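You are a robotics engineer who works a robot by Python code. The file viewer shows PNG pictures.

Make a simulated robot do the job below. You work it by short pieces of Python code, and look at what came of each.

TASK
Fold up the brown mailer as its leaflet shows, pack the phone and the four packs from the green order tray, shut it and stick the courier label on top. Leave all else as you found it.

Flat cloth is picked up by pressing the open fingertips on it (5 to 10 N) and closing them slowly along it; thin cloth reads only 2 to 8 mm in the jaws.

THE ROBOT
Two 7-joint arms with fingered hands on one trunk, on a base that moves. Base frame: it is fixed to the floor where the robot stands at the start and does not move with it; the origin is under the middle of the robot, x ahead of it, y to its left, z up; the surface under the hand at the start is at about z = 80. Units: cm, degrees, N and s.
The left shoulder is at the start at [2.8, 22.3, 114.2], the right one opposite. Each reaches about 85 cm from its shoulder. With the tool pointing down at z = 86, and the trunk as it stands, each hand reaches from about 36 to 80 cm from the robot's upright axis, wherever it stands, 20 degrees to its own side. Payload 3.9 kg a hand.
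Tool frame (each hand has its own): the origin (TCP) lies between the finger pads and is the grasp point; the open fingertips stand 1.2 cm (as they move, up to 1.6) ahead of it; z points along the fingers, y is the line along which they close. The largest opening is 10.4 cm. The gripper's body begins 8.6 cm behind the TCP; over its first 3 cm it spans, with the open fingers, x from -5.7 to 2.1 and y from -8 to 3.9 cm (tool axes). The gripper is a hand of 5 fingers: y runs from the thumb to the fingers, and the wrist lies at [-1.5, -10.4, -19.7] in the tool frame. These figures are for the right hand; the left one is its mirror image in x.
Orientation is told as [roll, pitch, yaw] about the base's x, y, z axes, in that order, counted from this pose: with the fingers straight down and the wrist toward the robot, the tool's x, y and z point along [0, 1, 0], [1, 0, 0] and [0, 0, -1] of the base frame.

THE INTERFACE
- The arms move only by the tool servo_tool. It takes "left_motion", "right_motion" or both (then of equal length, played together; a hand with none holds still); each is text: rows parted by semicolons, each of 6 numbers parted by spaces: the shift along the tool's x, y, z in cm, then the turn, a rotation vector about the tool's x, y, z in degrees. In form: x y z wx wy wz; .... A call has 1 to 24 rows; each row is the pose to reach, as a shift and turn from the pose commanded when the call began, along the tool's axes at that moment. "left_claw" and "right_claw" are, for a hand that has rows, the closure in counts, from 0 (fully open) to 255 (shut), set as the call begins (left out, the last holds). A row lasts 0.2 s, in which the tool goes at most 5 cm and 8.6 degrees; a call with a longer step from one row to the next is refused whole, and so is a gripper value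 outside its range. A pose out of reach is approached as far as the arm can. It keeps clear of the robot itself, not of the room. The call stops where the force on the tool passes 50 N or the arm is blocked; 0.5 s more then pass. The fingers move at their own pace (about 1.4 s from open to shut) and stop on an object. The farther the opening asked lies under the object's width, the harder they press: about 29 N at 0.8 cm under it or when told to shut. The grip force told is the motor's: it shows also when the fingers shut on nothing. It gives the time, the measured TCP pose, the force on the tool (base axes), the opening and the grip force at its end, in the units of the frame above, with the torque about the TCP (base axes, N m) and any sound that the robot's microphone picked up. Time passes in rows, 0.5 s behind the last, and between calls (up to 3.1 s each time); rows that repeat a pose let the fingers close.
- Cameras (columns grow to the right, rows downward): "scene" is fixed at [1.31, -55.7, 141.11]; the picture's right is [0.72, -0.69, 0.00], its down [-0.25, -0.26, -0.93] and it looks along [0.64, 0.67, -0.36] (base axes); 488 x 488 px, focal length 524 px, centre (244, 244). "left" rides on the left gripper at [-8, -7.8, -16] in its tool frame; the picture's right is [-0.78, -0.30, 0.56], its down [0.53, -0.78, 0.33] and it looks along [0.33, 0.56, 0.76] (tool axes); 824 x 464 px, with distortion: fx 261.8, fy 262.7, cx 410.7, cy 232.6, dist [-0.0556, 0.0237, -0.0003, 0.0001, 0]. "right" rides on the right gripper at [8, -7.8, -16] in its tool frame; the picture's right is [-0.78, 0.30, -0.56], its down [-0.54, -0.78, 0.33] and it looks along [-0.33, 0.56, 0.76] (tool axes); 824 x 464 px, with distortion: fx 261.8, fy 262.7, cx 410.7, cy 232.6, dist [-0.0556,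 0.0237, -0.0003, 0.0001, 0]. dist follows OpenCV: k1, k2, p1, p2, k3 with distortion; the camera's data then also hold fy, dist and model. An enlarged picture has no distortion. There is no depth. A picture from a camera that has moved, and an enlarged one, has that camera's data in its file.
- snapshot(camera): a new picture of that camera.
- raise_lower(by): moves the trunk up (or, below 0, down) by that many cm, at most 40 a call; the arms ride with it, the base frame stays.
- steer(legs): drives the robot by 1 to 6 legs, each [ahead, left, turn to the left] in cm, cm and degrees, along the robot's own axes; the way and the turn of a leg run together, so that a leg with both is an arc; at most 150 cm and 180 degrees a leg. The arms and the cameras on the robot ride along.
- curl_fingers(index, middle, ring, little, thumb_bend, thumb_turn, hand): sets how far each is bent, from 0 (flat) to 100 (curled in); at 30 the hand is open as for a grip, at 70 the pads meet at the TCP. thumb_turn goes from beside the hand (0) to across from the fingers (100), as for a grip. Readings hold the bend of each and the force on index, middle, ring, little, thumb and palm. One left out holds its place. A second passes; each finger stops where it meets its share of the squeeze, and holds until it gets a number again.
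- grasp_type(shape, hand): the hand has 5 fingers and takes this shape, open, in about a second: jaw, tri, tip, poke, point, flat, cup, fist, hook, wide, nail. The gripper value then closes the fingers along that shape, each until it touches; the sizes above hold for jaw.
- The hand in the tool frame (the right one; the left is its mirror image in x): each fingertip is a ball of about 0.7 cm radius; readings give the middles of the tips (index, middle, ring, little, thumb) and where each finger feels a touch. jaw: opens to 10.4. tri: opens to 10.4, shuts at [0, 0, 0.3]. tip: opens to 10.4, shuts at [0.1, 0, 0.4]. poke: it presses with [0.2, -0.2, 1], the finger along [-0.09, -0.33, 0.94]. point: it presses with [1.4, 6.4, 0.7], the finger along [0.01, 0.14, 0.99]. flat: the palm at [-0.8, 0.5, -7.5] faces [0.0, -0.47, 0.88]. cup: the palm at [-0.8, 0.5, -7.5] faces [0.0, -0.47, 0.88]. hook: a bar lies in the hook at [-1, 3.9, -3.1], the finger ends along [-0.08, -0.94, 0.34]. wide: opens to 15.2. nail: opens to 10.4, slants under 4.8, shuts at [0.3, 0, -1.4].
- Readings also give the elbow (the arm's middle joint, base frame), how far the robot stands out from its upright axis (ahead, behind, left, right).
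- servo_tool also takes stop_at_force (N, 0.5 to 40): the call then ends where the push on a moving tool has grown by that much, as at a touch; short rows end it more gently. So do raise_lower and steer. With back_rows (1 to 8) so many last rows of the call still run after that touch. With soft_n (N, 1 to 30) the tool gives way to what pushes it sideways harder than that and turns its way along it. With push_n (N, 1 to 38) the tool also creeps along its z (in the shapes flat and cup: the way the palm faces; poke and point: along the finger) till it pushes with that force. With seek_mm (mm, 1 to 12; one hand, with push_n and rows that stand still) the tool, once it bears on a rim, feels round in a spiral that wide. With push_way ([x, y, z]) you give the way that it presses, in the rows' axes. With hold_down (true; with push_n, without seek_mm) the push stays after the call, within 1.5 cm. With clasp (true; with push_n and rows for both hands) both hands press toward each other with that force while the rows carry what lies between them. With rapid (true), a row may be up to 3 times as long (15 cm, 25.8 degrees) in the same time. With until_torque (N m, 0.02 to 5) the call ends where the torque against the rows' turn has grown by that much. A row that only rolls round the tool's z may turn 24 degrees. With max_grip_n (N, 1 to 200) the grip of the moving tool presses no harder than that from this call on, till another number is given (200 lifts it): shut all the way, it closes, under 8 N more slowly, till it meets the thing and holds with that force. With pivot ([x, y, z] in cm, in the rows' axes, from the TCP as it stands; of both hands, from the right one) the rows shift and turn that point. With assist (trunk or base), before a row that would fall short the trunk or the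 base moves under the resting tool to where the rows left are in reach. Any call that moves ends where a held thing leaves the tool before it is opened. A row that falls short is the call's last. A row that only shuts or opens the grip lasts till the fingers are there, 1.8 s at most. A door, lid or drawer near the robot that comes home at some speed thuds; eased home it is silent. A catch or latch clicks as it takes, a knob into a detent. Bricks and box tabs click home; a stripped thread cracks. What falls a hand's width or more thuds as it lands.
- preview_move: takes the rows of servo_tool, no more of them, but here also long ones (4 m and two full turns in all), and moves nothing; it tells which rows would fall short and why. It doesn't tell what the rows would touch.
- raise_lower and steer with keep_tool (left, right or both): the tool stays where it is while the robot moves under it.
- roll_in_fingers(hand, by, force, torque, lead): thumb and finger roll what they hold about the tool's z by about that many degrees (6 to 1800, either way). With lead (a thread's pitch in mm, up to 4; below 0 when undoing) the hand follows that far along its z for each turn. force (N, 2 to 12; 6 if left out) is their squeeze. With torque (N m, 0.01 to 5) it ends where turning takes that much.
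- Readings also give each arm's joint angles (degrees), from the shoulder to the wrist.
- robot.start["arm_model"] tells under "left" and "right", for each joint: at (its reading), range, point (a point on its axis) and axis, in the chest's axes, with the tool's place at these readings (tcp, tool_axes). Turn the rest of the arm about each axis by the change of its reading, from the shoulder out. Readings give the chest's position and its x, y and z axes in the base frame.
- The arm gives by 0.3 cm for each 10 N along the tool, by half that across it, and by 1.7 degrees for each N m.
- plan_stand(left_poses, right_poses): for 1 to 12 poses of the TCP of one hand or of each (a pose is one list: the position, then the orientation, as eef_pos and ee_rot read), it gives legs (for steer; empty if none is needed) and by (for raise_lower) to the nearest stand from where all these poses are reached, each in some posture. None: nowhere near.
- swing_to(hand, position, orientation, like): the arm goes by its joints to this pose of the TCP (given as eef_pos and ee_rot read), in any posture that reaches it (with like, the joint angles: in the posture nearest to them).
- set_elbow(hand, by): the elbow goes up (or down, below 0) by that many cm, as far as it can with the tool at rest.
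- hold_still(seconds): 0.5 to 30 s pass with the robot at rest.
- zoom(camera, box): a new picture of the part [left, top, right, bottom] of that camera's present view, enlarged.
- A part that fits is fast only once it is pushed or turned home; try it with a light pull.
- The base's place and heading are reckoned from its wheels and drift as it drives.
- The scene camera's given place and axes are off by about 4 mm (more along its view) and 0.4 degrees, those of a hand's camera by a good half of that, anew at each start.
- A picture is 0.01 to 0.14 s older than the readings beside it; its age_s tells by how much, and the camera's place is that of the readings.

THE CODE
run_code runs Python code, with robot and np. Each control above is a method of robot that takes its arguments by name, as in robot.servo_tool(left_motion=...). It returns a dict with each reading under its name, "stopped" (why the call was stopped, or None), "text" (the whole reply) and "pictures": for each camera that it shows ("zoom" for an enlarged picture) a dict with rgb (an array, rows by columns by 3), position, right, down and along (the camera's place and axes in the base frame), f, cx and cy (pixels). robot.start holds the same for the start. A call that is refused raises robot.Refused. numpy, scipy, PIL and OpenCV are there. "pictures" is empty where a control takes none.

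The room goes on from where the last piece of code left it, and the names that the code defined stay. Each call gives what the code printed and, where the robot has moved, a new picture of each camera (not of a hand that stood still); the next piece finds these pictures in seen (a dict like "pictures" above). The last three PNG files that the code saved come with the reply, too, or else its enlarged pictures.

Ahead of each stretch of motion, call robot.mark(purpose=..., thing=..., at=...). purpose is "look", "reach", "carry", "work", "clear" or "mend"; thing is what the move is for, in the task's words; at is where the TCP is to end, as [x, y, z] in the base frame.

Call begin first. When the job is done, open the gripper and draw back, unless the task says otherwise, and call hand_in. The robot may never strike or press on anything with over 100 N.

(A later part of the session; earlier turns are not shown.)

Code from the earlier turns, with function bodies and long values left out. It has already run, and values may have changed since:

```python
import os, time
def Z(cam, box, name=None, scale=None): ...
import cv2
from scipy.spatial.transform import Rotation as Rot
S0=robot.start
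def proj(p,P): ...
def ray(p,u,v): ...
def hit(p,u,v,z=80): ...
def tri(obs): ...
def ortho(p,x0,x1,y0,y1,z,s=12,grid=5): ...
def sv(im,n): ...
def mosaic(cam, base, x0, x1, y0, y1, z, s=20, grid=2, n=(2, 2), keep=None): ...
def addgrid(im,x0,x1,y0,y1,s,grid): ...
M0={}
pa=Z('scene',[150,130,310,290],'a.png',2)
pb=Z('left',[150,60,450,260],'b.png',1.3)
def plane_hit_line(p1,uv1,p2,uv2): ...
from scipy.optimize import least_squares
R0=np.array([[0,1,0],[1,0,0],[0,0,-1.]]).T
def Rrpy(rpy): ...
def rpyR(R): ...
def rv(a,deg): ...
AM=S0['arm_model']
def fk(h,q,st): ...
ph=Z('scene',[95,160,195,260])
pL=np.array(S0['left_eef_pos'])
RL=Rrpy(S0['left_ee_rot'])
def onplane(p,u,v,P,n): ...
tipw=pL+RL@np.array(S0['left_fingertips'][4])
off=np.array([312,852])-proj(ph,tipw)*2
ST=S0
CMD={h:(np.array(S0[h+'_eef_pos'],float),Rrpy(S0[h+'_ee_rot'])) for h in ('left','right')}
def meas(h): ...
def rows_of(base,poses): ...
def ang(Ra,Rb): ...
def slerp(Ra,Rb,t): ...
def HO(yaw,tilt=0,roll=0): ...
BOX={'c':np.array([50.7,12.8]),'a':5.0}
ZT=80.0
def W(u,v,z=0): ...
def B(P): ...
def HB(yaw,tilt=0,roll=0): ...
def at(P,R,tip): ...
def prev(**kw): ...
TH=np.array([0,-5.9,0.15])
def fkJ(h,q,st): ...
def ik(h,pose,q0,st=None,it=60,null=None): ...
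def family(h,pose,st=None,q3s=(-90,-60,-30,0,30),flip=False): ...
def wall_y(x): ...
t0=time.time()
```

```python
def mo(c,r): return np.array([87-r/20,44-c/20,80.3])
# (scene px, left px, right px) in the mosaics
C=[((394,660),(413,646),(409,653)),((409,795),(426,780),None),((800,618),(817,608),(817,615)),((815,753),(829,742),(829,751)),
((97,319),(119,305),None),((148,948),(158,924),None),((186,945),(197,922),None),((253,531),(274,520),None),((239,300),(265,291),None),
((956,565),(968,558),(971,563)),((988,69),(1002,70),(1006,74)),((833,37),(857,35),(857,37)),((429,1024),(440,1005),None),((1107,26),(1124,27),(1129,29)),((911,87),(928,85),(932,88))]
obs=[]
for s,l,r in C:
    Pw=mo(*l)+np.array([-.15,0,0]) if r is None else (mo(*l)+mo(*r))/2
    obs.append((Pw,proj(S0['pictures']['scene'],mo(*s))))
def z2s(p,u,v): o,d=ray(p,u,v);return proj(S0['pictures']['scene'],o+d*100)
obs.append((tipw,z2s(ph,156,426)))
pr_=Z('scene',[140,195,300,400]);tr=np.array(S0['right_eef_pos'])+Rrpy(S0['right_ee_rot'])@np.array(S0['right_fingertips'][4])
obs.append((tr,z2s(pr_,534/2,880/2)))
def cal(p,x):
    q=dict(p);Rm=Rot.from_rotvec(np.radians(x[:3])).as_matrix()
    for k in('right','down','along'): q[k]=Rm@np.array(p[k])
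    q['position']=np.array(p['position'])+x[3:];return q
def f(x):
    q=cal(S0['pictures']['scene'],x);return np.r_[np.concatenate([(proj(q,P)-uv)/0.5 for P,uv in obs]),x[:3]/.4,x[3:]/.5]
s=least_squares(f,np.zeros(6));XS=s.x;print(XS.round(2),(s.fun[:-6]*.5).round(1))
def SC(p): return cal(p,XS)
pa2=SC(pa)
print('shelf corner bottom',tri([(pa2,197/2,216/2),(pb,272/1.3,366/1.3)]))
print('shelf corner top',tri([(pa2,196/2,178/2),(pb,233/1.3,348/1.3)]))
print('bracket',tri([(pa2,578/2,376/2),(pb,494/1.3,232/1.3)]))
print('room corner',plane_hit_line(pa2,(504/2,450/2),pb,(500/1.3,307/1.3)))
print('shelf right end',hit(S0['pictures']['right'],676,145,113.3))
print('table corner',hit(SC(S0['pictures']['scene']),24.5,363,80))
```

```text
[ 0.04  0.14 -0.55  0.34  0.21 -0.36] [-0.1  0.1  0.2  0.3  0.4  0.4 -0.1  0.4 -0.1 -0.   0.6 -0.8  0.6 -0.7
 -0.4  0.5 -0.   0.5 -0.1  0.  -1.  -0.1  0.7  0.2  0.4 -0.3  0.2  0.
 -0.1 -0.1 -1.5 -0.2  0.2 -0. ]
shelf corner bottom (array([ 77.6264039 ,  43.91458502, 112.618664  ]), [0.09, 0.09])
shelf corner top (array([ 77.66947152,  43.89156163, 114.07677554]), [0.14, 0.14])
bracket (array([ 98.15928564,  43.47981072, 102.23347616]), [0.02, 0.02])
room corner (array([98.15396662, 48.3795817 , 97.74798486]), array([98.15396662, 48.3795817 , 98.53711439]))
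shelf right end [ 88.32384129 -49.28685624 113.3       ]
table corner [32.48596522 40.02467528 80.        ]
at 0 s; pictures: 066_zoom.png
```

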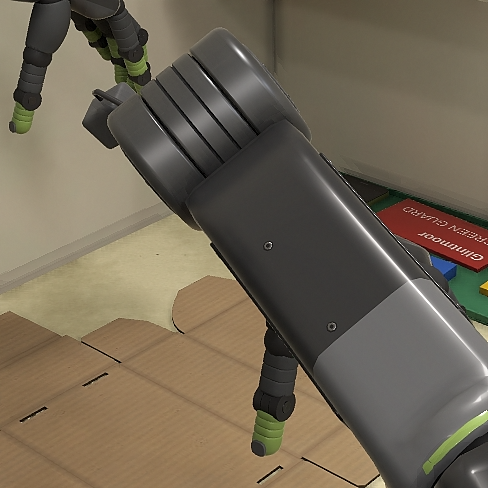

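```python
def wall_y(x): return 48.4-(98.2-x)*np.tan(np.radians(5))
def path(way,n,ease=True,tip=(0,0,0),smooth=0.0):
    # way: list of poses (first = start); n rows; the point 'tip' goes along the polyline
    tip=np.array(tip,float);P=[p+R@tip for p,R in way];Rs=[R for p,R in way]
    L=np.array([max(np.linalg.norm(P[i+1]-P[i])/5,np.linalg.norm(way[i+1][0]-way[i][0])/5,ang(Rs[i],Rs[i+1])/8.6,1e-6) for i in range(len(way)-1)]);cs=np.r_[0,np.cumsum(L)]
    def ev(s):
        s=min(max(s,0),cs[-1]);i=min(np.searchsorted(cs,s,side='right')-1,len(L)-1);t=(s-cs[i])/L[i]
        return P[i]+(P[i+1]-P[i])*t,slerp(Rs[i],Rs[i+1],t)
    if n is None: n=int(np.ceil(cs[-1]*(1.4 if ease else 1.1)))+1
    out=[]
    for k in range(1,n+1):
        t=k/n
        if ease: t=0.5*t+0.5*(3*t*t-2*t**3)
        s=t*cs[-1];p,R=ev(s)
        if smooth:
            w=min(smooth,s,cs[-1]-s);p=np.mean([ev(s+d*w)[0] for d in np.linspace(-1,1,7)],0)
        out.append((p-R@tip,R))
    return out
def sim(h,poses,q=None,show=True,st=None):
    q=np.array(ST[h+'_joint angles'] if q is None else q,float);out=[]
    for ps in poses:
        q,e,pts=ik(h,ps,q,st);out.append((q.copy(),e,pts))
    if show:
        for i in sorted(set(list(range(0,len(out),max(1,len(out)//5)))+[len(out)-1])):
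            q,e,pts=out[i];print(' ',h[0],i,q.round(0),'err %.1f'%e,'elbow',pts[3].round(0),'wrist',pts[5].round(0),'wall %.1f'%(wall_y(pts[3][0])-pts[3][1]) if h=='left' else '')
    return out
for yaw,tl in((-65,10),(-45,10),(-30,10)):
    tgt=(W(3,4,3),HB(yaw,tl))
    print(yaw);ps=path([CMD['left'],tgt],12);sim('left',ps);print(prev(left=ps).split('\n')[0])
```

```text
-65
  l 0 [  59.   23.  -13.  102.   30. -113.   16.] err 0.0 elbow [29. 34. 99.] wrist [ 44.  27. 123.] wall 7.9
  l 2 [  53.   23.  -11.  104.   34. -107.   10.] err 0.0 elbow [27. 35. 96.] wrist [ 44.  27. 120.] wall 7.4
  l 4 [ 46.  24. -10. 104.  41. -99.  -0.] err 0.0 elbow [25. 35. 93.] wrist [ 44.  28. 115.] wall 6.9
  l 6 [ 40.  24.  -9. 102.  47. -91. -13.] err 0.0 elbow [22. 35. 91.] wrist [ 45.  29. 110.] wall 6.6
  l 8 [ 36.  23. -10.  97.  54. -85. -27.] err 0.0 elbow [21. 35. 90.] wrist [ 46.  30. 106.] wall 6.7
  l 10 [ 35.  23. -11.  92.  60. -82. -39.] err 0.0 elbow [20. 35. 89.] wrist [ 47.  30. 102.] wall 7.0
  l 11 [ 34.  22. -11.  90.  61. -82. -43.] err 0.0 elbow [20. 34. 89.] wrist [ 48.  30. 101.] wall 7.2
every row is in reach
-45
  l 0 [  59.   23.  -13.  102.   29. -113.   17.] err 0.0 elbow [29. 34. 99.] wrist [ 44.  27. 123.] wall 7.9
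  l 2 [  53.   23.  -12.  105.   31. -107.   13.] err 0.0 elbow [27. 35. 96.] wrist [ 44.  27. 120.] wall 7.6
  l 4 [  46.   23.  -11.  107.   34. -100.    8.] err 0.0 elbow [25. 35. 93.] wrist [ 44.  27. 115.] wall 7.2
  l 6 [ 38.  23. -11. 106.  38. -91.  -0.] err 0.0 elbow [22. 35. 90.] wrist [ 43.  27. 110.] wall 6.9
  l 8 [ 33.  23. -12. 104.  41. -82.  -9.] err 0.0 elbow [19. 35. 89.] wrist [ 43.  27. 106.] wall 6.7
  l 10 [ 30.  23. -13. 102.  45. -76. -17.] err 0.0 elbow [18. 35. 88.] wrist [ 44.  27. 102.] wall 6.7
  l 11 [ 29.  23. -13. 101.  46. -75. -20.] err 0.0 elbow [18. 35. 88.] wrist [ 44.  27. 101.] wall 6.8
every row is in reach
-30
  l 0 [  59.   22.  -13.  102.   28. -113.   18.] err 0.0 elbow [29. 34. 99.] wrist [ 44.  26. 123.] wall 8.0
  l 2 [  53.   23.  -13.  105.   29. -108.   16.] err 0.0 elbow [27. 34. 96.] wrist [ 44.  26. 120.] wall 7.8
  l 4 [  46.   23.  -13.  108.   30. -101.   13.] err 0.0 elbow [25. 34. 93.] wrist [ 43.  26. 115.] wall 7.5
  l 6 [ 38.  23. -13. 109.  30. -92.   9.] err 0.0 elbow [22. 34. 90.] wrist [ 42.  25. 110.] wall 7.3
  l 8 [ 32.  22. -14. 109.  31. -83.   5.] err 0.0 elbow [19. 34. 88.] wrist [ 42.  25. 106.] wall 7.1
  l 10 [ 28.  22. -15. 107.  31. -76.   0.] err 0.0 elbow [17. 34. 87.] wrist [ 42.  24. 102.] wall 7.1
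  l 11 [ 26.  22. -16. 106.  32. -73.  -1.] err 0.0 elbow [16. 34. 87.] wrist [ 42.  24. 101.] wall 7.1
every row is in reach
at 0 s; pictures: scene
```

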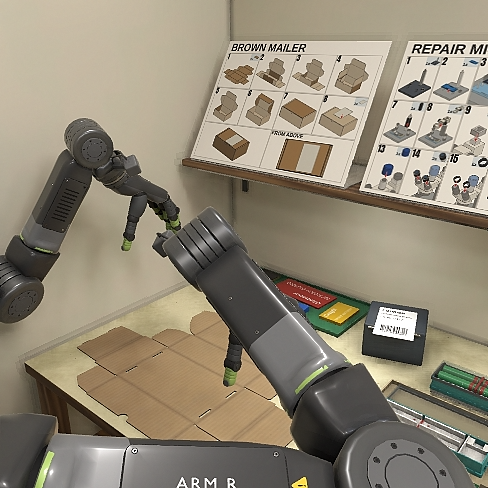

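```python
pz=Z('right',[300,300,620,464],'a.png',1.3)
pz2=Z('right',[440,60,824,300],'b.png',1.3)
P=S0['pictures']['right']
for uv in [(345,389),(324,464)]: print('foot',hit(P,*uv,0).round(1),B(hit(P,*uv,0)).round(1))
for uv in [(508,425),(515,165)]: print('table',B(hit(P,*uv,80)).round(1))
```

```text
foot [ 37.8 -54.3   0. ] [-18.7 -65.7 -80. ]
foot [ 13.5 -57.3   0. ] [-43.1 -66.6 -80. ]
table [-15.4 -64.5   0. ]
table [ 51.5 -64.3   0. ]
at 0 s; pictures: a.png, b.png
```

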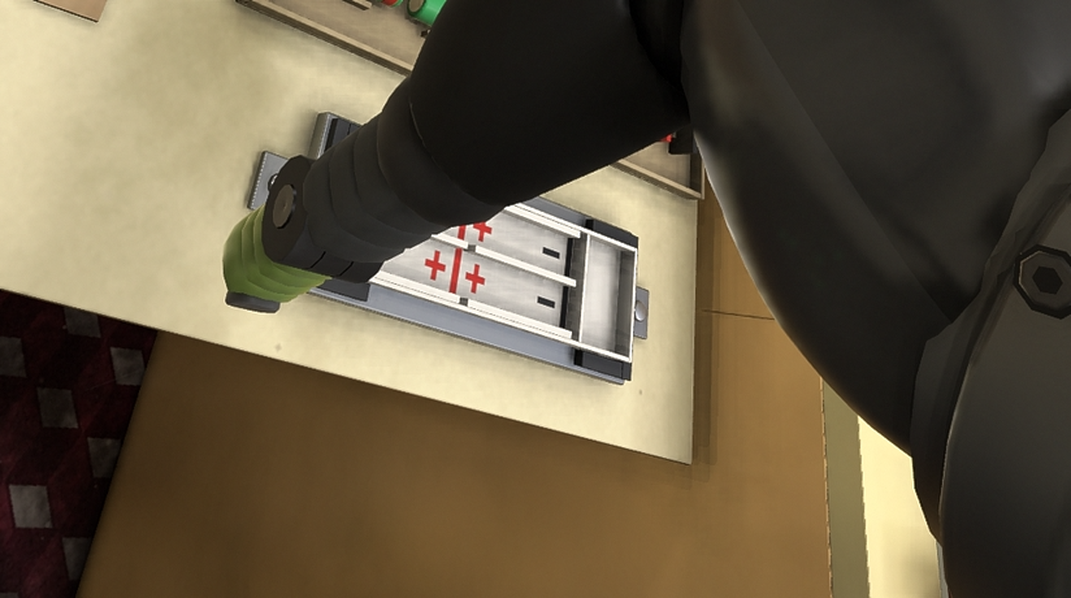

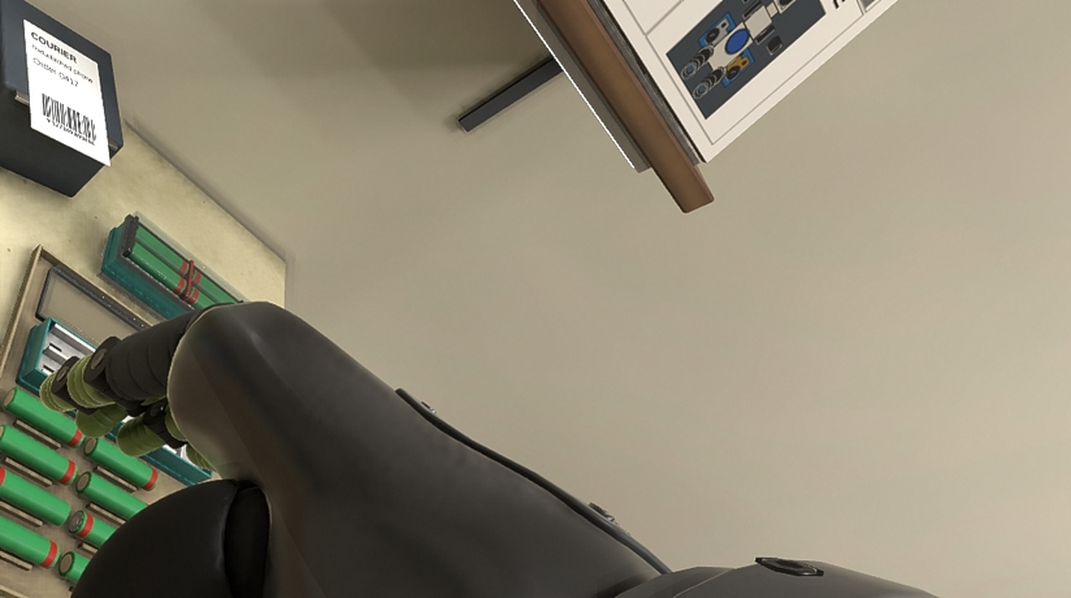

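```python
o,d=ray(P,547,440);n=np.array([-np.sin(np.radians(5)),np.cos(np.radians(5)),0]);print('counter top',onplane(P,547,440,W(0,-66),n),onplane(P,560,440,W(0,-64),n))
def stand(x,y,th,dz=0):
    Rz=rv([0,0,1],th);return {'chest position':Rz@np.array(S0['chest position'])+[x,y,dz],'chest axes':(Rz@np.array(S0['chest axes']).T).T}
MID=np.array([-1.1,5.9,0.4])
def SCOOP(yaw,pitch,roll=0): # fingers point along yaw (box frame), tool z pitched down by pitch, palm up; roll about the heading
    return rv([0,0,1],yaw+BOX['a'])@rv([1,0,0],roll)@rv([0,1,0],pitch)@np.array([[0,-1,0],[0,0,-1],[1,0,0.]]).T
def fam2(h,pose,st,q3s=(-75,-45,-15)):
    rg=np.array(AM[h]['range'])
    for q3 in q3s:
        sols=[]
        for s5,s6 in ((0,50),(0,-50),(120,50),(-120,50),(120,-50),(-120,-50)):
          for s7 in (-90,90):
            q,e,pts=ik(h,pose,[40,20,q3,90,s5,s6,s7],st,it=45,null=lambda q:np.eye(7)[2]*np.clip(q3-q[2],-10,10))
            if e<0.3 and not any(np.abs(q-x).max()<25 for x,_ in sols): sols.append((q,pts[3]))
            if len(sols)>1: break
          if len(sols)>1: break
        print('   ',q3,' | '.join(str(q.round(0).astype(int)) for q,_ in sols),'elbow',sols[0][1].round(0) if sols else None)
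st1=stand(2,-7,14)
for nm,pose in [('front scoop 20',at(W(-14.3,-4,1),SCOOP(20,20),MID)),('front scoop 0',at(W(-14.3,-4,1),SCOOP(0,20),MID)),('front thumb',at(W(-14.5,-5,1),HB(25,50),TH)),('lid scoop',at(W(21,-17,1),SCOOP(70,20),MID)),
  ('side scoop',at(W(0,-26,1),SCOOP(85,20),MID)),('handshake',at(W(5,-10,7),HB(45,65,90),MID)),('pinch side',(W(0,-10,3),HB(90,0)))]:
    print(nm);fam2('right',pose,st1)
```

```text
counter top [ 40.52120767 -54.34263822  86.34978091] [ 40.8559965  -52.30570831  89.62772343]
front scoop 20
    -75 [  48    7  -75  119   16 -110 -108] | [ 19  -8 -53 119 164 109  35] elbow [ 33. -24.  91.]
    -45 [  17  -10  -51  119  -18 -109 -148] | [  5 -20 -44 119 149 102  17] elbow [ 17. -19.  83.]
    -15 [   9  -16  -46  119  -27 -104 -159] | [  2 -23 -43 119 146 100  13] elbow [ 12. -17.  83.]
front scoop 0
    -75 [  62    1  -87  111   28 -115  -76] | [  62    1  -86  111 -152  115  104] elbow [ 37. -20.  97.]
    -45 [  62    1  -87  111   28 -115  -76] | [  8 -23 -49 111 139 107  37] elbow [ 37. -20.  97.]
    -15 [   8  -23  -49  111  -41 -107 -143] | [  8 -23 -49 111 139 107  37] elbow [ 10. -13.  85.]
front thumb
    -75 [  24   19  -75  118  125   66 -107] | [ 24  19 -75 118 -55 -66  73] elbow [ 23. -34.  85.]
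    -45 [-22 -19 -30 118 -26 -15  -3] | [ -6   1 -45 118 -58 -35  47] elbow [ -4. -19.  86.]
    -15 [ -20  -17  -31  118  145   16 -172] | [-21 -18 -31 118 -30 -15   2] elbow [ -3. -21.  85.]
lid scoop
    -75 [ 79  17 -75  34 -80  62 -53] | [ 79  17 -75  34 100 -62 127] elbow [ 42. -28. 107.]
    -45 [  72   13  -45   34 -108   71  -54] | [ 72  13 -45  34  72 -71 126] elbow [ 41. -27. 104.]
    -15 [  68    6  -15   34 -136   79  -59] | [ 68   6 -15  34  44 -79 121] elbow [ 40. -23. 102.]
side scoop
    -75 [ 68  58 -75  99 -83  59 -43] | [ 68  58 -75 100  97 -59 137] elbow [ 33. -50. 106.]
    -45 [ 47  51 -45  99 -95  74 -42] | [ 47  51 -45 100  85 -74 138] elbow [ 32. -48.  99.]
    -15 [  32   32  -15   99 -113   97  -48] | [ 32  32 -15 100  67 -97 132] elbow [ 29. -41.  91.]
handshake
    -75 [  38   36  -75  107  -55  -44 -170] | [  3   8 -25 107  -5 -13 102] elbow [ 30. -41.  92.]
    -45 [  35   35  -72  107  -55  -42 -172] | [  5  11 -28 107 -18 -14 118] elbow [ 29. -41.  91.]
    -15 [  35   35  -72  107  -55  -42 -172] | [  1   1 -19 107  21 -15  70] elbow [ 29. -41.  91.]
pinch side
    -75 [ 70  28 -75  83  89 -59 -34] | [ 70  28 -75  83 -91  59 146] elbow [ 40. -34. 103.]
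    -45 [ 53  18 -45  83  69 -79 -38] | [  53   18  -45   83 -111   79  142] elbow [ 36. -31.  95.]
    -15 [ 41  -2 -15  83  42 -99 -52] | [  41   -2  -15   83 -138   99  128] elbow [ 31. -21.  89.]
at 0 s; pictures: none, as the robot has not moved
```

```python
Lp={'slotLB':(415,671),'slotLF':(428,805),'slotRB':(819,634),'slotRF':(831,768)}
c=np.mean([mo(*v) for v in Lp.values()],0);d=(mo(*Lp['slotLB'])+mo(*Lp['slotLF'])-mo(*Lp['slotRB'])-mo(*Lp['slotRF']))/2
BOX={'c':c[:2],'a':np.degrees(np.arctan2(-d[0],d[1]))};print(BOX)
pts={**Lp,'baseBL':(403,611),'baseFL':(427,868),'baseBR':(824,574),'baseFR':(845,829),'lidcreaseL':(405,466),'lidcreaseR':(793,432),'backL':(390,473),'backR':(807,434),
'tuckcL':(383,223),'tuckcR':(769,186),'tuckL':(390,221),'tuckR':(759,187),'tuckend':(570,76),'dustL1':(381,238),'dustL2':(265,291),'dustL3':(273,372),'dustR2':(897,232),'dustR3':(904,313),'dustRm':(850,400),
'earL1':(323,487),'earL2':(274,520),'earL3':(283,609),'earL4':(290,617),'earR1':(877,435),'earR2':(929,457),'earR3':(937,549),'earRb':(821,567),
'sideLB':(258,624),'sideLF':(279,882),'innerLF':(130,882),'innerLF0':(277,876),'innerc':(262,750),'sideRB':(968,558),'innerRB':(1119,558),'innerRB0':(970,566),'frontL':(440,1005),'notchL':(626,989),'notchR':(669,985),'notchT':(646,966),'tabL':(121,852),'tabL2':(118,815)}
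for k,v in pts.items(): print(k,B(mo(*v))[:2].round(2),end='; ')
def rot_ortho(M,s=20,u0=-16,u1=34,v0=-28,v1=28):
    us=u1-(np.arange(int((u1-u0)*s))+.5)/s; vs=v1-(np.arange(int((v1-v0)*s))+.5)/s
    U,V=np.meshgrid(us,vs,indexing='ij');a=np.radians(BOX['a'])
    X=BOX['c'][0]+U*np.cos(a)-V*np.sin(a);Y=BOX['c'][1]+U*np.sin(a)+V*np.cos(a)
    return addgrid(cv2.remap(M,((44-Y)*20-.5).astype(np.float32),((87-X)*20-.5).astype(np.float32),cv2.INTER_CUBIC),u0,u1,v0,v1,s,2)
sv(rot_ortho(M0['left']),'a.png');sv(rot_ortho(M0['right'],50,-15,15,-28,-6),'b.png')
```

```text
{'c': array([51.025 , 12.8375]), 'a': np.float64(5.239236233712841)}
slotLB [ 3.37 10.15]; slotLF [-3.37 10.11]; slotRB [  3.36 -10.14]; slotRF [ -3.36 -10.12]; baseBL [ 6.41 10.47]; baseFL [-6.5  10.45]; baseBR [  6.33 -10.66]; baseFR [ -6.46 -10.54]; lidcreaseL [13.62  9.71]; lidcreaseR [13.54 -9.76]; backL [13.34 10.49]; backR [ 13.38 -10.45]; tuckcL [25.82  9.7 ]; tuckcR [25.9  -9.69]; tuckL [25.89  9.34]; tuckR [25.89 -9.19]; tuckend [32.28 -0.29]; dustL1 [25.08  9.86]; dustL2 [22.97 15.88]; dustL3 [18.9  15.85]; dustR2 [ 23.02 -15.86]; dustR3 [ 18.96 -15.83]; dustRm [ 14.87 -12.75]; earL1 [12.95 13.89]; earL2 [11.53 16.48]; earL3 [ 7.06 16.44]; earL4 [ 6.63 16.12]; earR1 [ 13.01 -13.93]; earR2 [ 11.67 -16.42]; earR3 [  7.06 -16.4 ]; earRb [  6.69 -10.54]; sideLB [ 6.42 17.75]; sideLF [-6.52 17.88]; innerLF [-5.84 25.3 ]; innerLF0 [-6.21 17.95]; innerc [ 0.13 18.13]; sideRB [  6.47 -17.9 ]; innerRB [  5.78 -25.42]; innerRB0 [  6.06 -17.97]; frontL [-13.38  10.43]; notchL [-13.43   1.09]; notchR [-13.43  -1.07]; notchT [-1.238e+01 -1.000e-02]; tabL [-4.3  25.61]; tabL2 [-2.45 25.59];
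at 0 s; pictures: a.png, b.png
```

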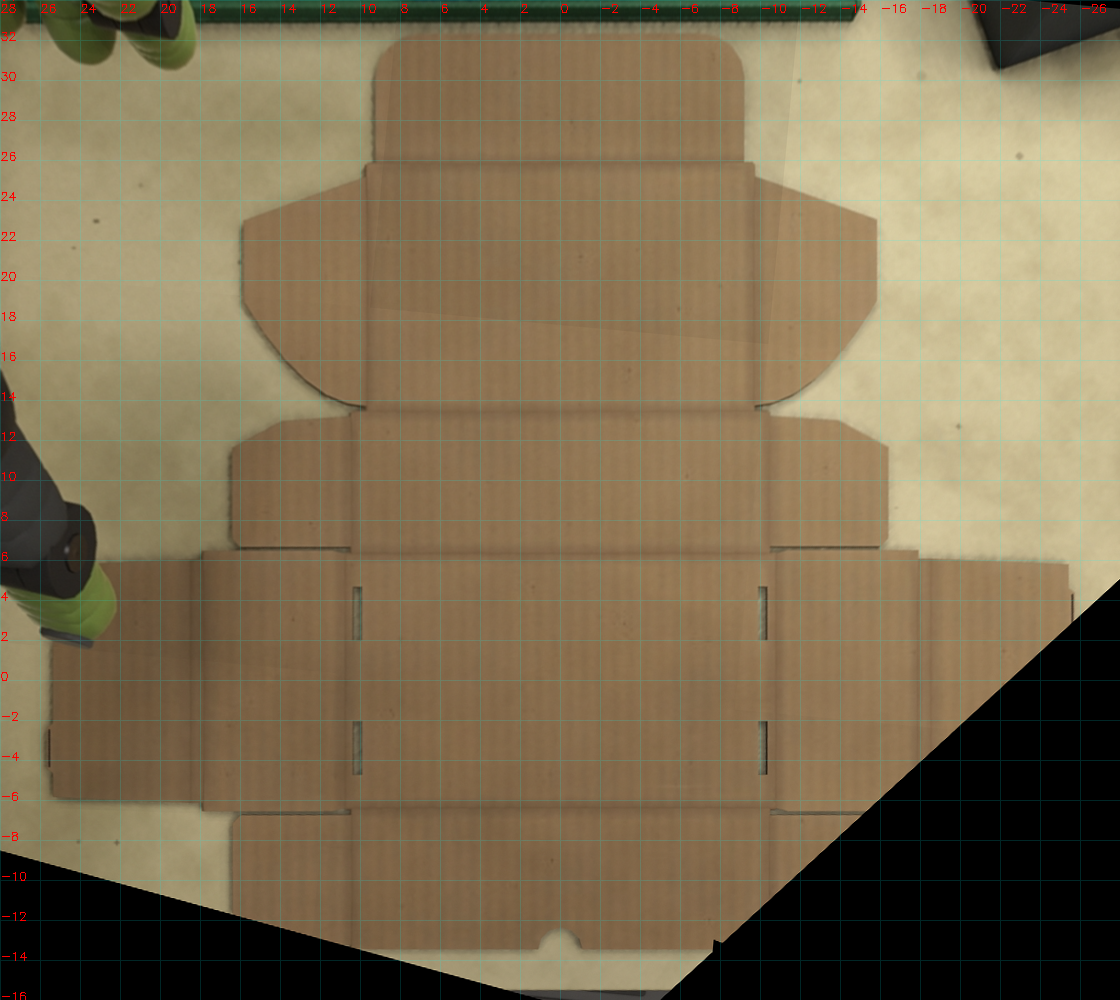

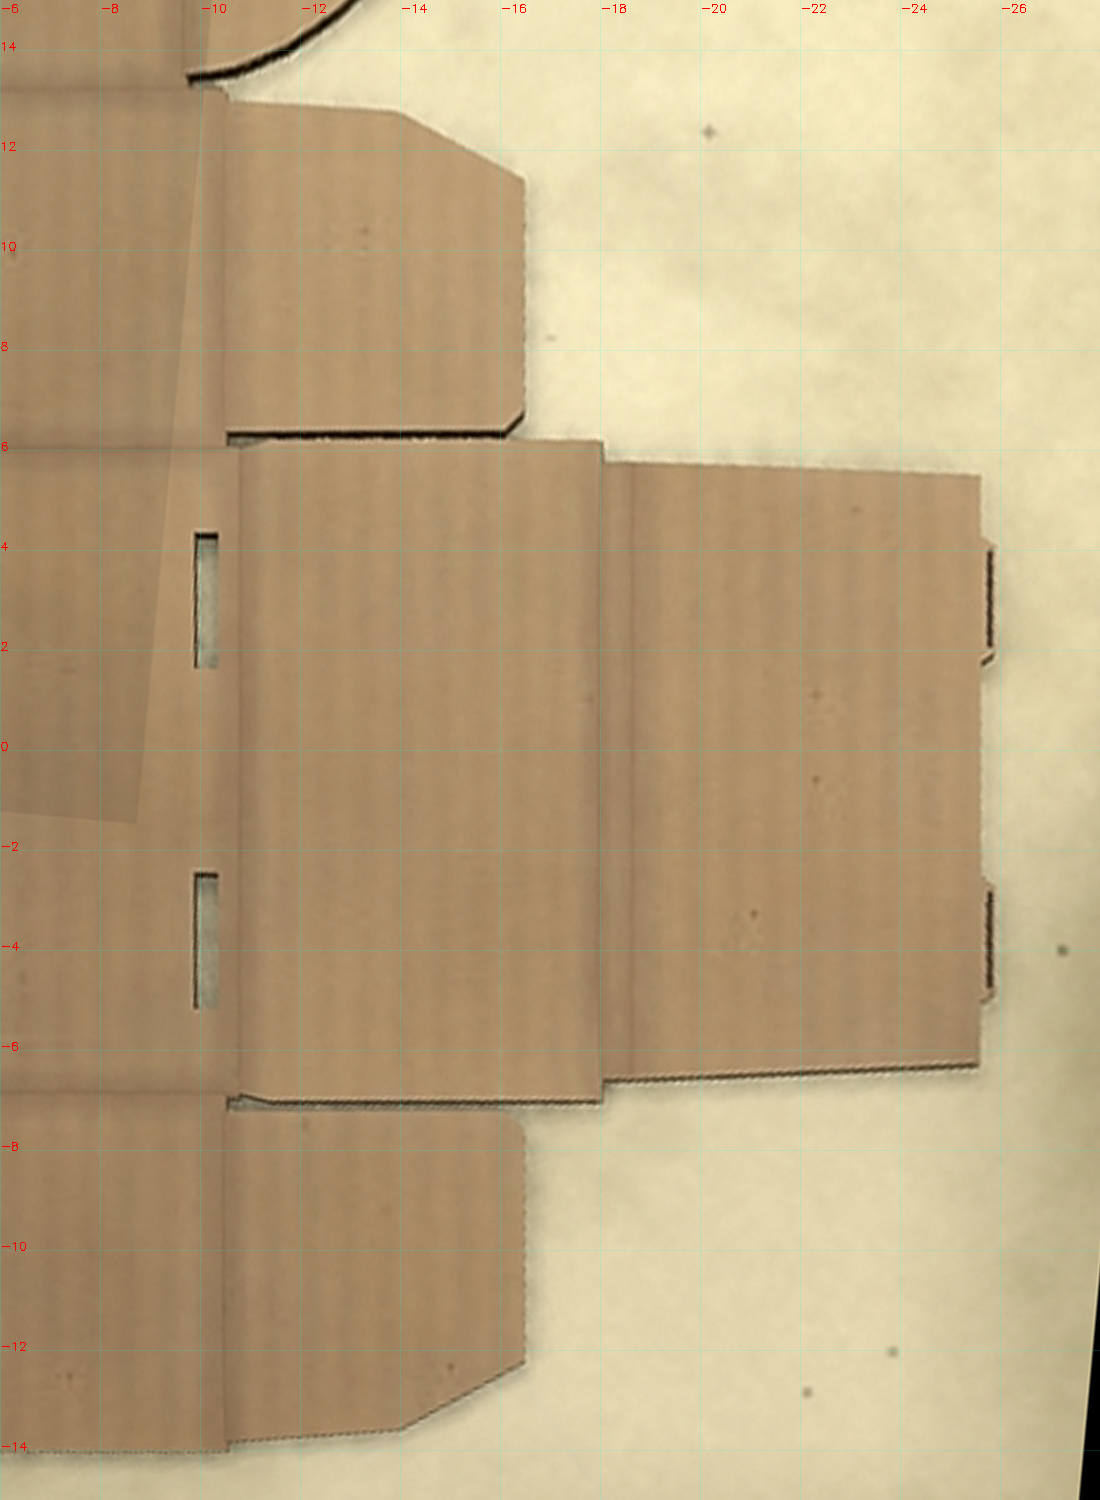

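```python
def show(r,hands=('left','right')):
    s='t %.1f stopped=%s'%(r['t'],r['stopped'])
    for h in hands:
        if h+'_eef_pos' in r:
            s+='\n %s box%s rot%s F%s T%s open %.2f grip %.1f ff%s\n    q%s elbow%s'%(h[0].upper(),B(r[h+'_eef_pos']).round(2),r[h+'_ee_rot'],r[h+'_contact_force'],r[h+'_wrist_torque'],r[h+'_opening'],r[h+'_grip_force'],r[h+'_finger forces'],np.round(r[h+'_joint angles']).astype(int),r[h+'_elbow'])
    known=set(S0.keys())
    ex={k:v for k,v in r.items() if k not in known}
    if ex: s+='\n extra '+str(ex)
    print(s)
LOG=[]
def upd(r,sync=()):
    global ST
    ST={**ST,**{k:v for k,v in r.items()}};LOG.append(r)
    for h in sync: CMD[h]=meas(h)
    return r
def go(left=None,right=None,quiet=False,sync=True,**kw):
    a={};P={'left':left,'right':right}
    for h,ps in P.items():
        if ps is not None: a[h+'_motion']=rows_of(CMD[h],ps)
    r=robot.servo_tool(**a,**kw);upd(r)
    for h,ps in P.items():
        if ps is None: continue
        m=meas(h)
        if r['stopped'] or 'push_n' in kw or 'soft_n' in kw or np.linalg.norm(m[0]-ps[-1][0])>0.8 or ang(m[1],ps[-1][1])>3: 
            CMD[h]=m; print('  [%s resynced; off by %s]'%(h,(m[0]-ps[-1][0]).round(2)))
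        else:
            CMD[h]=ps[-1]
            if not quiet: print('  [%s off %s %.1f deg]'%(h,(m[0]-ps[-1][0]).round(2),ang(m[1],ps[-1][1])))
    if not quiet: show(r,[h for h in P if P[h] is not None])
    return r
def tips(h): p,R=meas(h);return p+np.array(ST[h+'_fingertips'])@R.T
def mark(purpose,thing,p): robot.mark(purpose=purpose,thing=thing,at=[round(float(x),1) for x in p])
# ---- box model
def panels(A):
    g=lambda k:A.get(k,0.0)
    def H(p,ax,deg):
        R=rv(ax,deg);T=np.eye(4);T[:3,:3]=R;p=np.array([*p,0.2]);T[:3,3]=p-R@p;return T
    out={};I=np.eye(4)
    def add(n,T,poly): P=np.c_[np.array(poly,float),np.full(len(poly),0.2)];out[n]=P@T[:3,:3].T+T[:3,3]
    add('base',I,[(-6.45,-10.8),(6.45,-10.8),(6.45,10.8),(-6.45,10.8)])
    TF=H((-6.45,0),[0,1,0],g('F'));TB=H((6.45,0),[0,-1,0],g('B'));TL=TB@H((13.55,0),[0,-1,0],g('lid'));TT=TL@H((25.9,0),[0,-1,0],g('tuck'))
    add('F',TF,[(-6.45,-10.5),(-13.45,-10.5),(-13.45,-1.07),(-12.4,0),(-13.45,1.07),(-13.45,10.5),(-6.45,10.5)])
    add('B',TB,[(6.45,-10.5),(13.45,-10.5),(13.45,10.5),(6.45,10.5)])
    add('lid',TL,[(13.55,-9.72),(25.9,-9.72),(25.9,9.72),(13.55,9.72)])
    add('tuck',TT,[(25.9,-9.27),(30.2,-9.27),(31.7,-8.6),(32.3,-7.1),(32.3,7.1),(31.7,8.6),(30.2,9.27),(25.9,9.27)])
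    for s,n in((1,'L'),(-1,'R')):
        ear=lambda k:[(k*6.68,s*10.5),(k*6.68,s*16.1),(k*7.06,s*16.45),(k*11.65,s*16.45),(k*13.0,s*13.9),(k*13.25,s*10.5)]
        add('eF'+n,TF@H((0,s*10.5),[s,0,0],g('eF'+n)),ear(-1));add('eB'+n,TB@H((0,s*10.5),[s,0,0],g('eB'+n)),ear(1))
        add('d'+n,TL@H((0,s*9.72),[s,0,0],g('d'+n)),[(13.7,s*9.72),(14.0,s*11.2),(14.87,s*12.75),(18.95,s*15.85),(23,s*15.85),(25.15,s*9.72)])
        TS=H((0,s*10.8),[s,0,0],g('S'+n));T1=TS@H((0,s*17.95),[s,0,0],g('a'+n));T2=T1@H((0,s*18.6),[s,0,0],g('b'+n))
        add('S'+n,TS,[(-6.55,s*10.8),(-6.55,s*17.95),(6.55,s*17.95),(6.55,s*10.8)])
        add('r'+n,T1,[(-6.15,s*17.95),(-6.15,s*18.6),(6.15,s*18.6),(6.15,s*17.95)])
        add('I'+n,T2,[(-6.15,s*18.6),(-5.85,s*25.5),(5.85,s*25.5),(6.15,s*18.6)])
    return out
def toW(P): return np.array([W(*p) for p in P])
def overlay(p,A,name=None,scale=1.5,only=None):
    im=cv2.resize(np.ascontiguousarray(p['rgb']),None,fx=scale,fy=scale,interpolation=cv2.INTER_CUBIC)
    for n,P in panels(A).items():
        if only and n not in only: continue
        P=toW(P);P=np.concatenate([np.linspace(P[i],P[(i+1)%len(P)],6) for i in range(len(P))]);uv=proj(p,P)
        if (uv[:,0]<-5000).any() or np.abs(uv).max()>5000: continue
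        cv2.polylines(im,[np.round(((uv+.5)*scale-.5)*8).astype(np.int32)],True,(0,255,255),1,cv2.LINE_AA,3)
    if name: sv(im,name)
    return im
mark('reach','brown mailer',[52,24,105])
r=upd(robot.steer(legs=[[2.3,-6.3,13]]),('left','right'));show(r);print(r['robot x, y, heading'],r['stands out'],r['chest position'])
```

```text
t 1.7 stopped=None
 L box[ 1.5  17.61 24.95] rot[0.0, 0.2, 12.9] F[0.2, 0.7, -1.0] T[0.0, -0.01, 0.03] open 10.34 grip 0.1 ff[0.0, 0.0, 0.1, 0.0, 0.1, 0.1]
    q[  61   22  -13  101   28 -115   18] elbow[24.13, 34.14, 99.79]
 R box[ -2.75 -22.3   20.2 ] rot[0.0, 0.2, 12.9] F[-1.0, -0.3, 0.2] T[0.04, -0.04, -0.01] open 10.37 grip 0.1 ff[0.0, 0.1, 0.0, 0.0, 0.0, 0.0]
    q[  82   43  -64  124 -124  100 -110] elbow[39.81, -41.92, 110.03]
[2.87, -5.89, 12.8] [62.6, 38.8, 41.3, 50.6] [2.19, -6.41, 114.49]
at 2 s; pictures: scene, right, left
```

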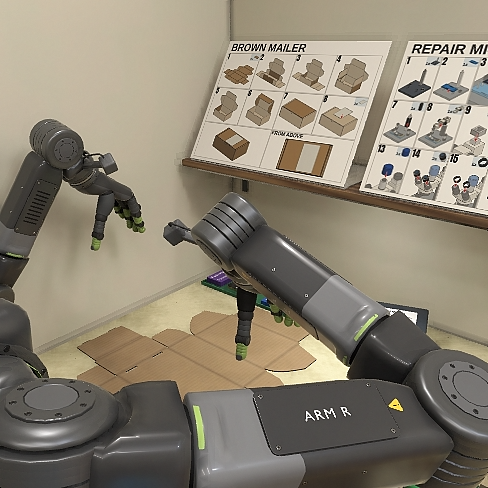

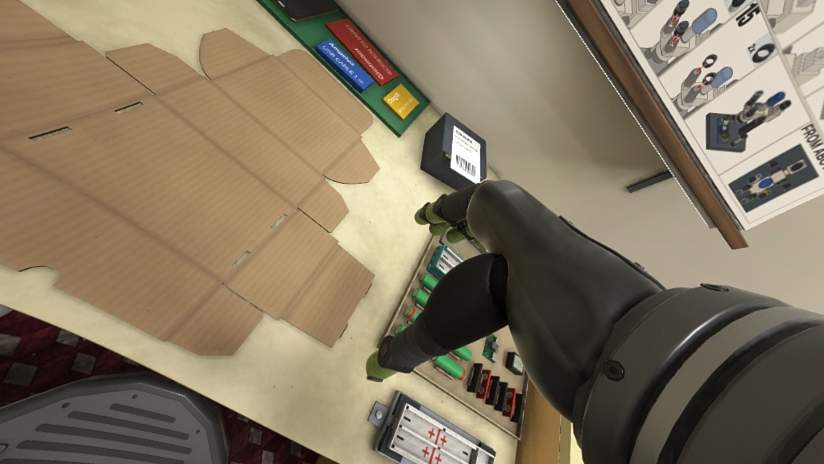

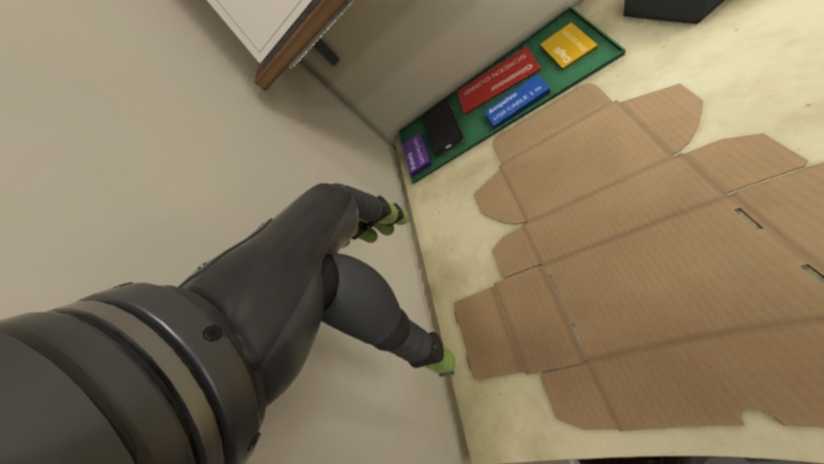

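```python
S1={k:dict(v) for k,v in seen.items()}
T1={'L':Z('left',[385,0,635,190]),'R':Z('right',[255,0,445,145]),'Rl':Z('right',[405,100,505,200]),'S':Z('scene',[185,250,265,330])}
overlay(seen['left'],{},'a.png');overlay(seen['right'],{},'b.png')
sv(np.vstack([ortho(T1['L'],80,106,-2,48,81,22,2),ortho(T1['R'],80,106,-2,48,81,22,2)]),'c.png')
```

```text
at 2 s; pictures: a.png, b.png, c.png
```

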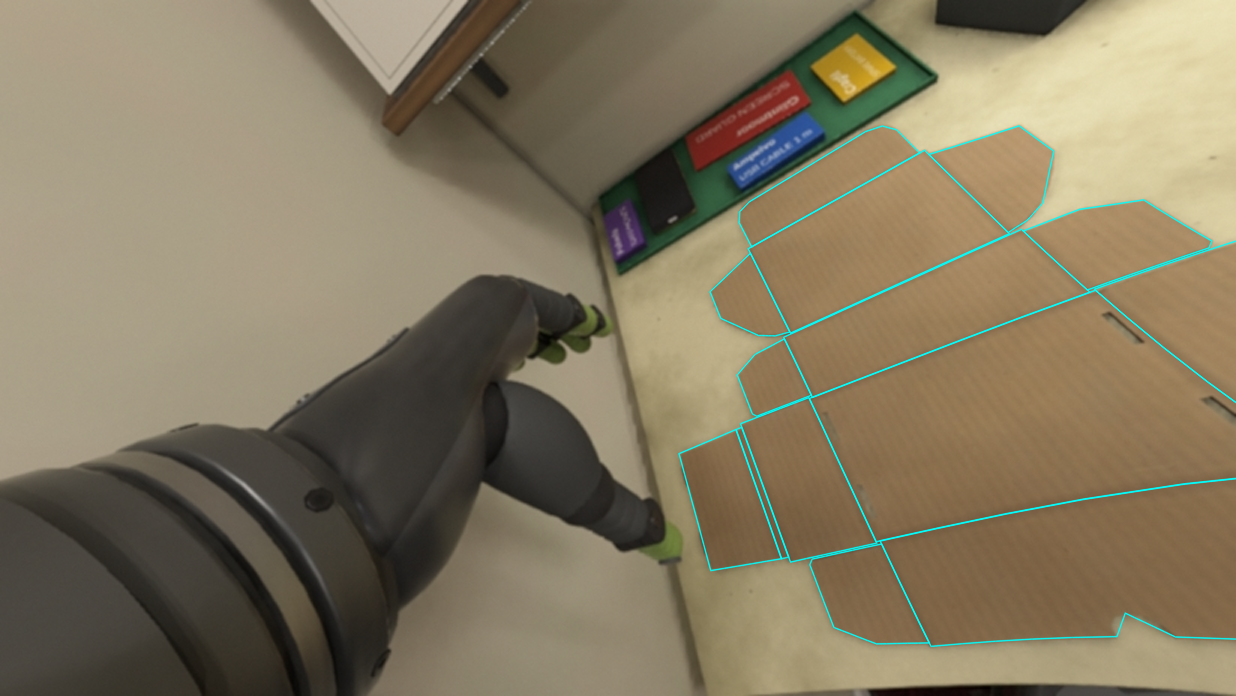

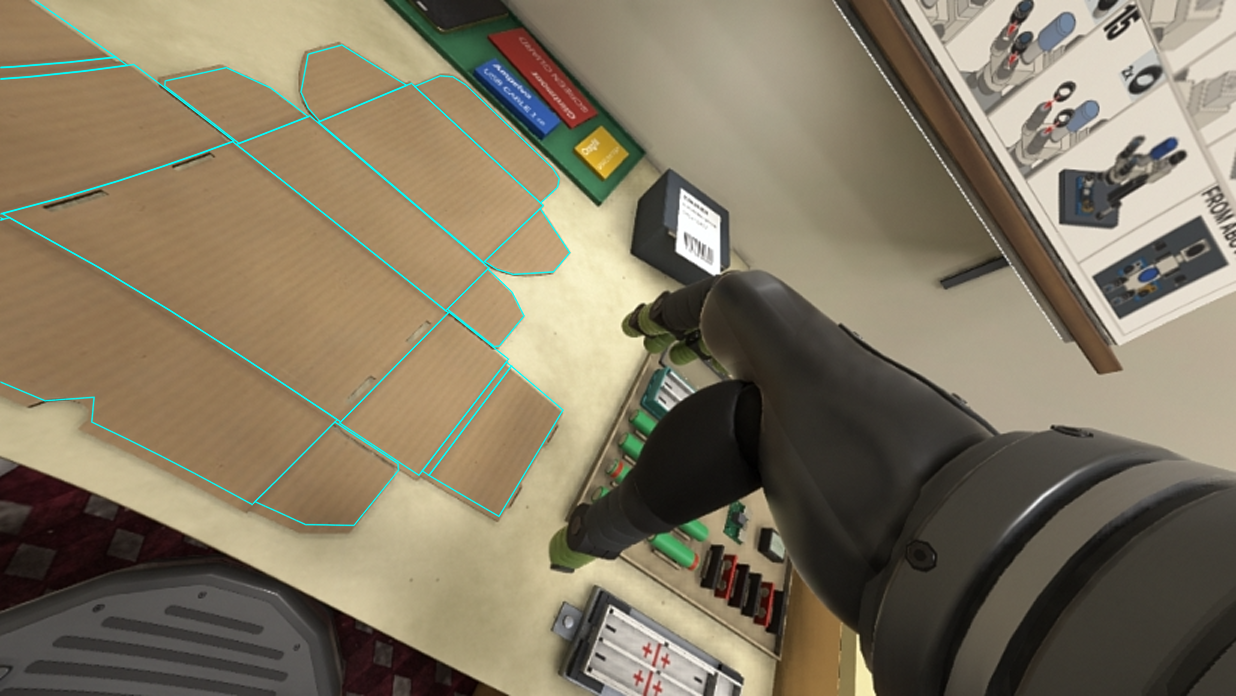

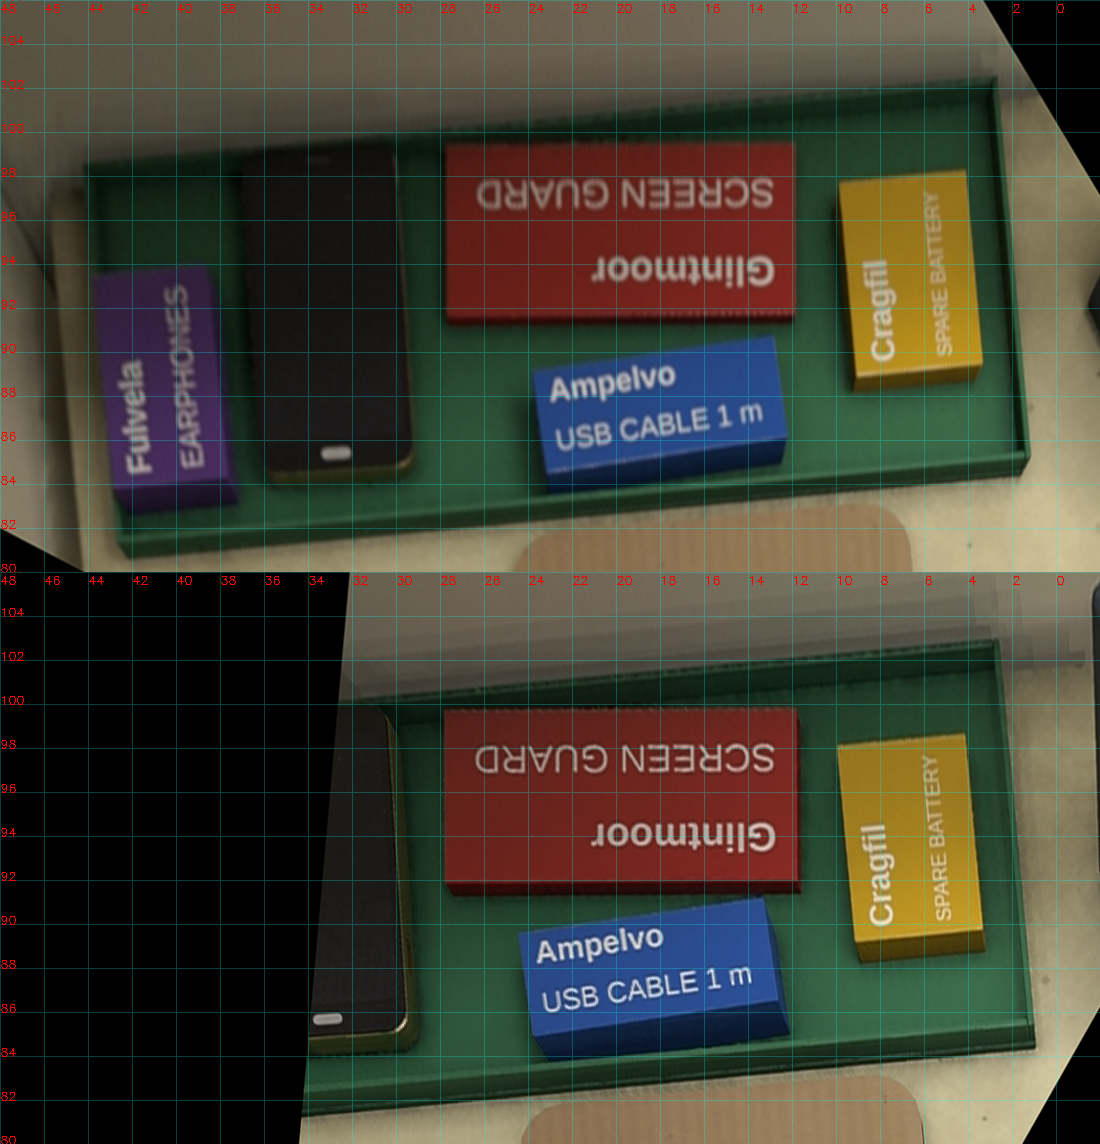

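```python
BOX['c']=np.array([50.9,12.8])
BK=np.array([0,0,1.1])
Lt=at(W(-3.2,4,2.0),HB(-15,10),BK)
for hd in (85,75):
    Rt=at(W(20.7,-18.3,2.6),SCOOP(hd,25),MID)
    print(hd,ang(CMD['right'][1],Rt[1]))
    pr=path([CMD['right'],at(W(19,-19.5,7),SCOOP(hd,30),MID),Rt],22,smooth=1);pl=path([CMD['left'],Lt],22)
    sim('right',pr)
    print(prev(left=pl,right=pr))
sim('left',pl);
```

```text
85 116.31846967288315
  r 0 [  81.   42.  -64.  122. -124.  100. -108.] err 0.0 elbow [ 40. -42. 110.] wrist [ 41. -13. 120.] 
  r 4 [  79.   38.  -62.  109. -122.  100.  -99.] err 0.0 elbow [ 41. -40. 109.] wrist [ 47. -12. 119.] 
  r 8 [  77.   32.  -59.   92. -118.   99.  -88.] err 0.0 elbow [ 42. -37. 107.] wrist [ 55. -12. 118.] 
  r 12 [  77.   25.  -54.   71. -115.   96.  -76.] err 0.0 elbow [ 42. -33. 106.] wrist [ 63. -13. 116.] 
  r 16 [  78.   17.  -50.   48. -112.   92.  -68.] err 0.0 elbow [ 43. -29. 107.] wrist [ 68. -14. 113.] 
  r 20 [  83.    7.  -46.   16. -109.   83.  -74.] err 0.0 elbow [ 43. -22. 109.] wrist [ 72. -15. 108.] 
  r 21 [  81.    7.  -46.   16. -108.   80.  -75.] err 0.7 elbow [ 43. -23. 108.] wrist [ 72. -15. 106.] 
right hand would fall short: row 22 (row 22: the arm is stretched; short by 0.9 cm and 1.0 degrees; the last pose is in reach with the trunk moved by -15.0 cm; with assist the robot looks for a place from which the rows are in reach)
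left fingertips at the last pose, as now bent (base frame): [[52.8, 15.1, 83.9], [53.2, 16.7, 83.8], [53.5, 18.4, 84.2], [53.1, 20.0, 86.0], [41.5, 17.6, 81.9]]
right fingertips at the last pose, as now bent (base frame): [[74.8, -3.5, 82.9], [73.1, -3.4, 82.8], [71.4, -3.8, 82.9], [69.9, -5.5, 83.9], [74.2, 1.4, 93.6]]
75 124.1781786390079
  r 0 [  81.   42.  -64.  122. -124.  100. -108.] err 0.0 elbow [ 40. -42. 110.] wrist [ 41. -13. 120.] 
  r 4 [  79.   38.  -62.  110. -123.  100.  -97.] err 0.0 elbow [ 41. -40. 108.] wrist [ 47. -12. 119.] 
  r 8 [  77.   33.  -58.   93. -120.   99.  -83.] err 0.0 elbow [ 41. -37. 107.] wrist [ 54. -12. 118.] 
  r 12 [  75.   26.  -53.   74. -117.   96.  -69.] err 0.0 elbow [ 42. -34. 106.] wrist [ 61. -13. 116.] 
  r 16 [  75.   19.  -48.   55. -115.   91.  -56.] err 0.0 elbow [ 42. -30. 106.] wrist [ 67. -14. 113.] 
  r 20 [  76.   13.  -44.   36. -113.   82.  -55.] err 0.0 elbow [ 43. -26. 106.] wrist [ 70. -14. 108.] 
  r 21 [  75.   11.  -43.   30. -112.   79.  -59.] err 0.0 elbow [ 42. -25. 106.] wrist [ 71. -15. 106.] 
every row is in reach
left fingertips at the last pose, as now bent (base frame): [[52.8, 15.1, 83.9], [53.2, 16.7, 83.8], [53.5, 18.4, 84.2], [53.1, 20.0, 86.0], [41.5, 17.6, 81.9]]
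right fingertips at the last pose, as now bent (base frame): [[74.8, -3.8, 82.9], [73.1, -3.4, 82.8], [71.4, -3.5, 82.9], [69.6, -4.9, 83.9], [75.0, 1.1, 93.6]]
  l 0 [  60.   22.  -13.  102.   28. -115.   18.] err 0.0 elbow [24. 34. 99.] wrist [ 40.  29. 124.] wall 8.0
  l 4 [  53.   22.  -13.  108.   29. -111.   18.] err 0.0 elbow [22. 33. 96.] wrist [ 39.  28. 120.] wall 8.5
  l 8 [  44.   22.  -14.  113.   28. -104.   17.] err 0.0 elbow [19. 32. 92.] wrist [ 38.  26. 115.] wall 9.2
  l 12 [ 35.  21. -17. 117.  26. -96.  15.] err 0.0 elbow [16. 31. 89.] wrist [ 36.  24. 110.] wall 10.0
  l 16 [ 27.  21. -19. 119.  24. -86.  13.] err 0.0 elbow [12. 30. 87.] wrist [ 35.  22. 105.] wall 10.8
  l 20 [ 22.  21. -22. 118.  22. -79.  11.] err 0.0 elbow [10. 29. 86.] wrist [ 34.  21. 101.] wall 11.3
  l 21 [ 21.  21. -22. 118.  21. -77.  11.] err 0.0 elbow [ 9. 29. 85.] wrist [ 34.  20. 101.] wall 11.4
at 2 s; pictures: scene
```

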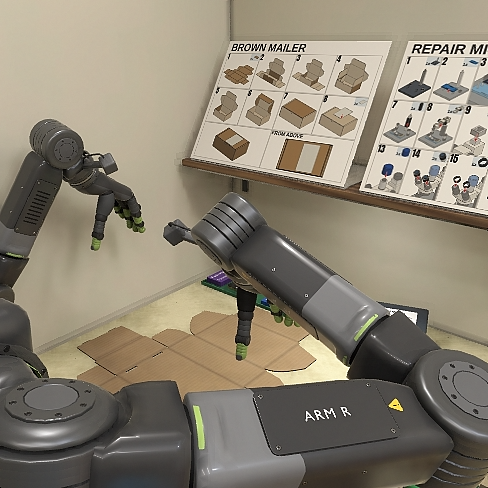

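```python
RS=SCOOP(72,25)
Rt=at(W(19.4,-17.6,1.9),RS,MID);Lt=at(W(-3.2,4,1.0),HB(-15,10),BK)
pr=path([CMD['right'],at(W(18,-19,7),SCOOP(72,30),MID),Rt],22,smooth=1);pl=path([CMD['left'],Lt],22)
mark('reach','brown mailer',Rt[0])
r=go(left=pl,right=pr,left_claw=245)
print(B(tips('right')).round(2));print(B(tips('left')).round(2));print(r['chest position'],r['stands out'])
```

```text
[left resynced; off by [ 3.68 10.63 19.38]]
  [right resynced; off by [-19.33  -7.37  11.51]]
t 4.0 stopped=stopped in row 6 (left hand): the arm was blocked (forearm on something outside); the commanded pose is now the measured one
 L box[ 1.25 14.3  21.46] rot[-0.6, -1.3, 8.4] F[0.4, -0.7, 0.6] T[0.01, -0.02, 0.01] open 0.79 grip 3.1 ff[0.0, 0.0, 0.0, 0.1, 0.1, 0.0]
    q[  56   25  -18  107   33 -109   22] elbow[22.2, 34.81, 96.98]
 R box[  1.18 -21.49  18.93] rot[8.4, 7.7, -3.4] F[0.6, 0.4, 0.2] T[0.02, 0.01, 0.05] open 10.37 grip 0.0 ff[0.1, 0.0, 0.0, 0.0, 0.1, 0.0]
    q[  80   39  -63  113 -123  100  -98] elbow[40.48, -40.31, 108.78]
 extra {"left joints allow a turn about the tool's z of": [150.0, -150.0], "right joints allow a turn about the tool's z of": [290.0, -60.0], 'the left forearm leant on something, up to 55 N': '', 'hardest press of base, trunk or arm so far': '54 N', 'stops so far': 1, 'stopped in row 6 (left hand)': 'the arm was blocked (forearm on something outside); the commanded pose is now the measured one'}
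[[  6.94 -21.71  17.94]
 [  6.76 -23.43  17.59]
 [  6.51 -25.05  17.75]
 [  6.21 -26.87  19.4 ]
 [ -4.57 -20.56  19.58]]
[[ 2.01 13.75 21.13]
 [ 2.02 15.52 21.08]
 [ 2.03 16.99 21.46]
 [ 2.12 18.67 22.66]
 [ 0.15 14.21 21.3 ]]
[2.18, -6.26, 114.36] [58.9, 38.8, 42.7, 49.2]
at 4 s; hardest press of base, trunk or arm so far: 54 N; pictures: scene, right, left
```

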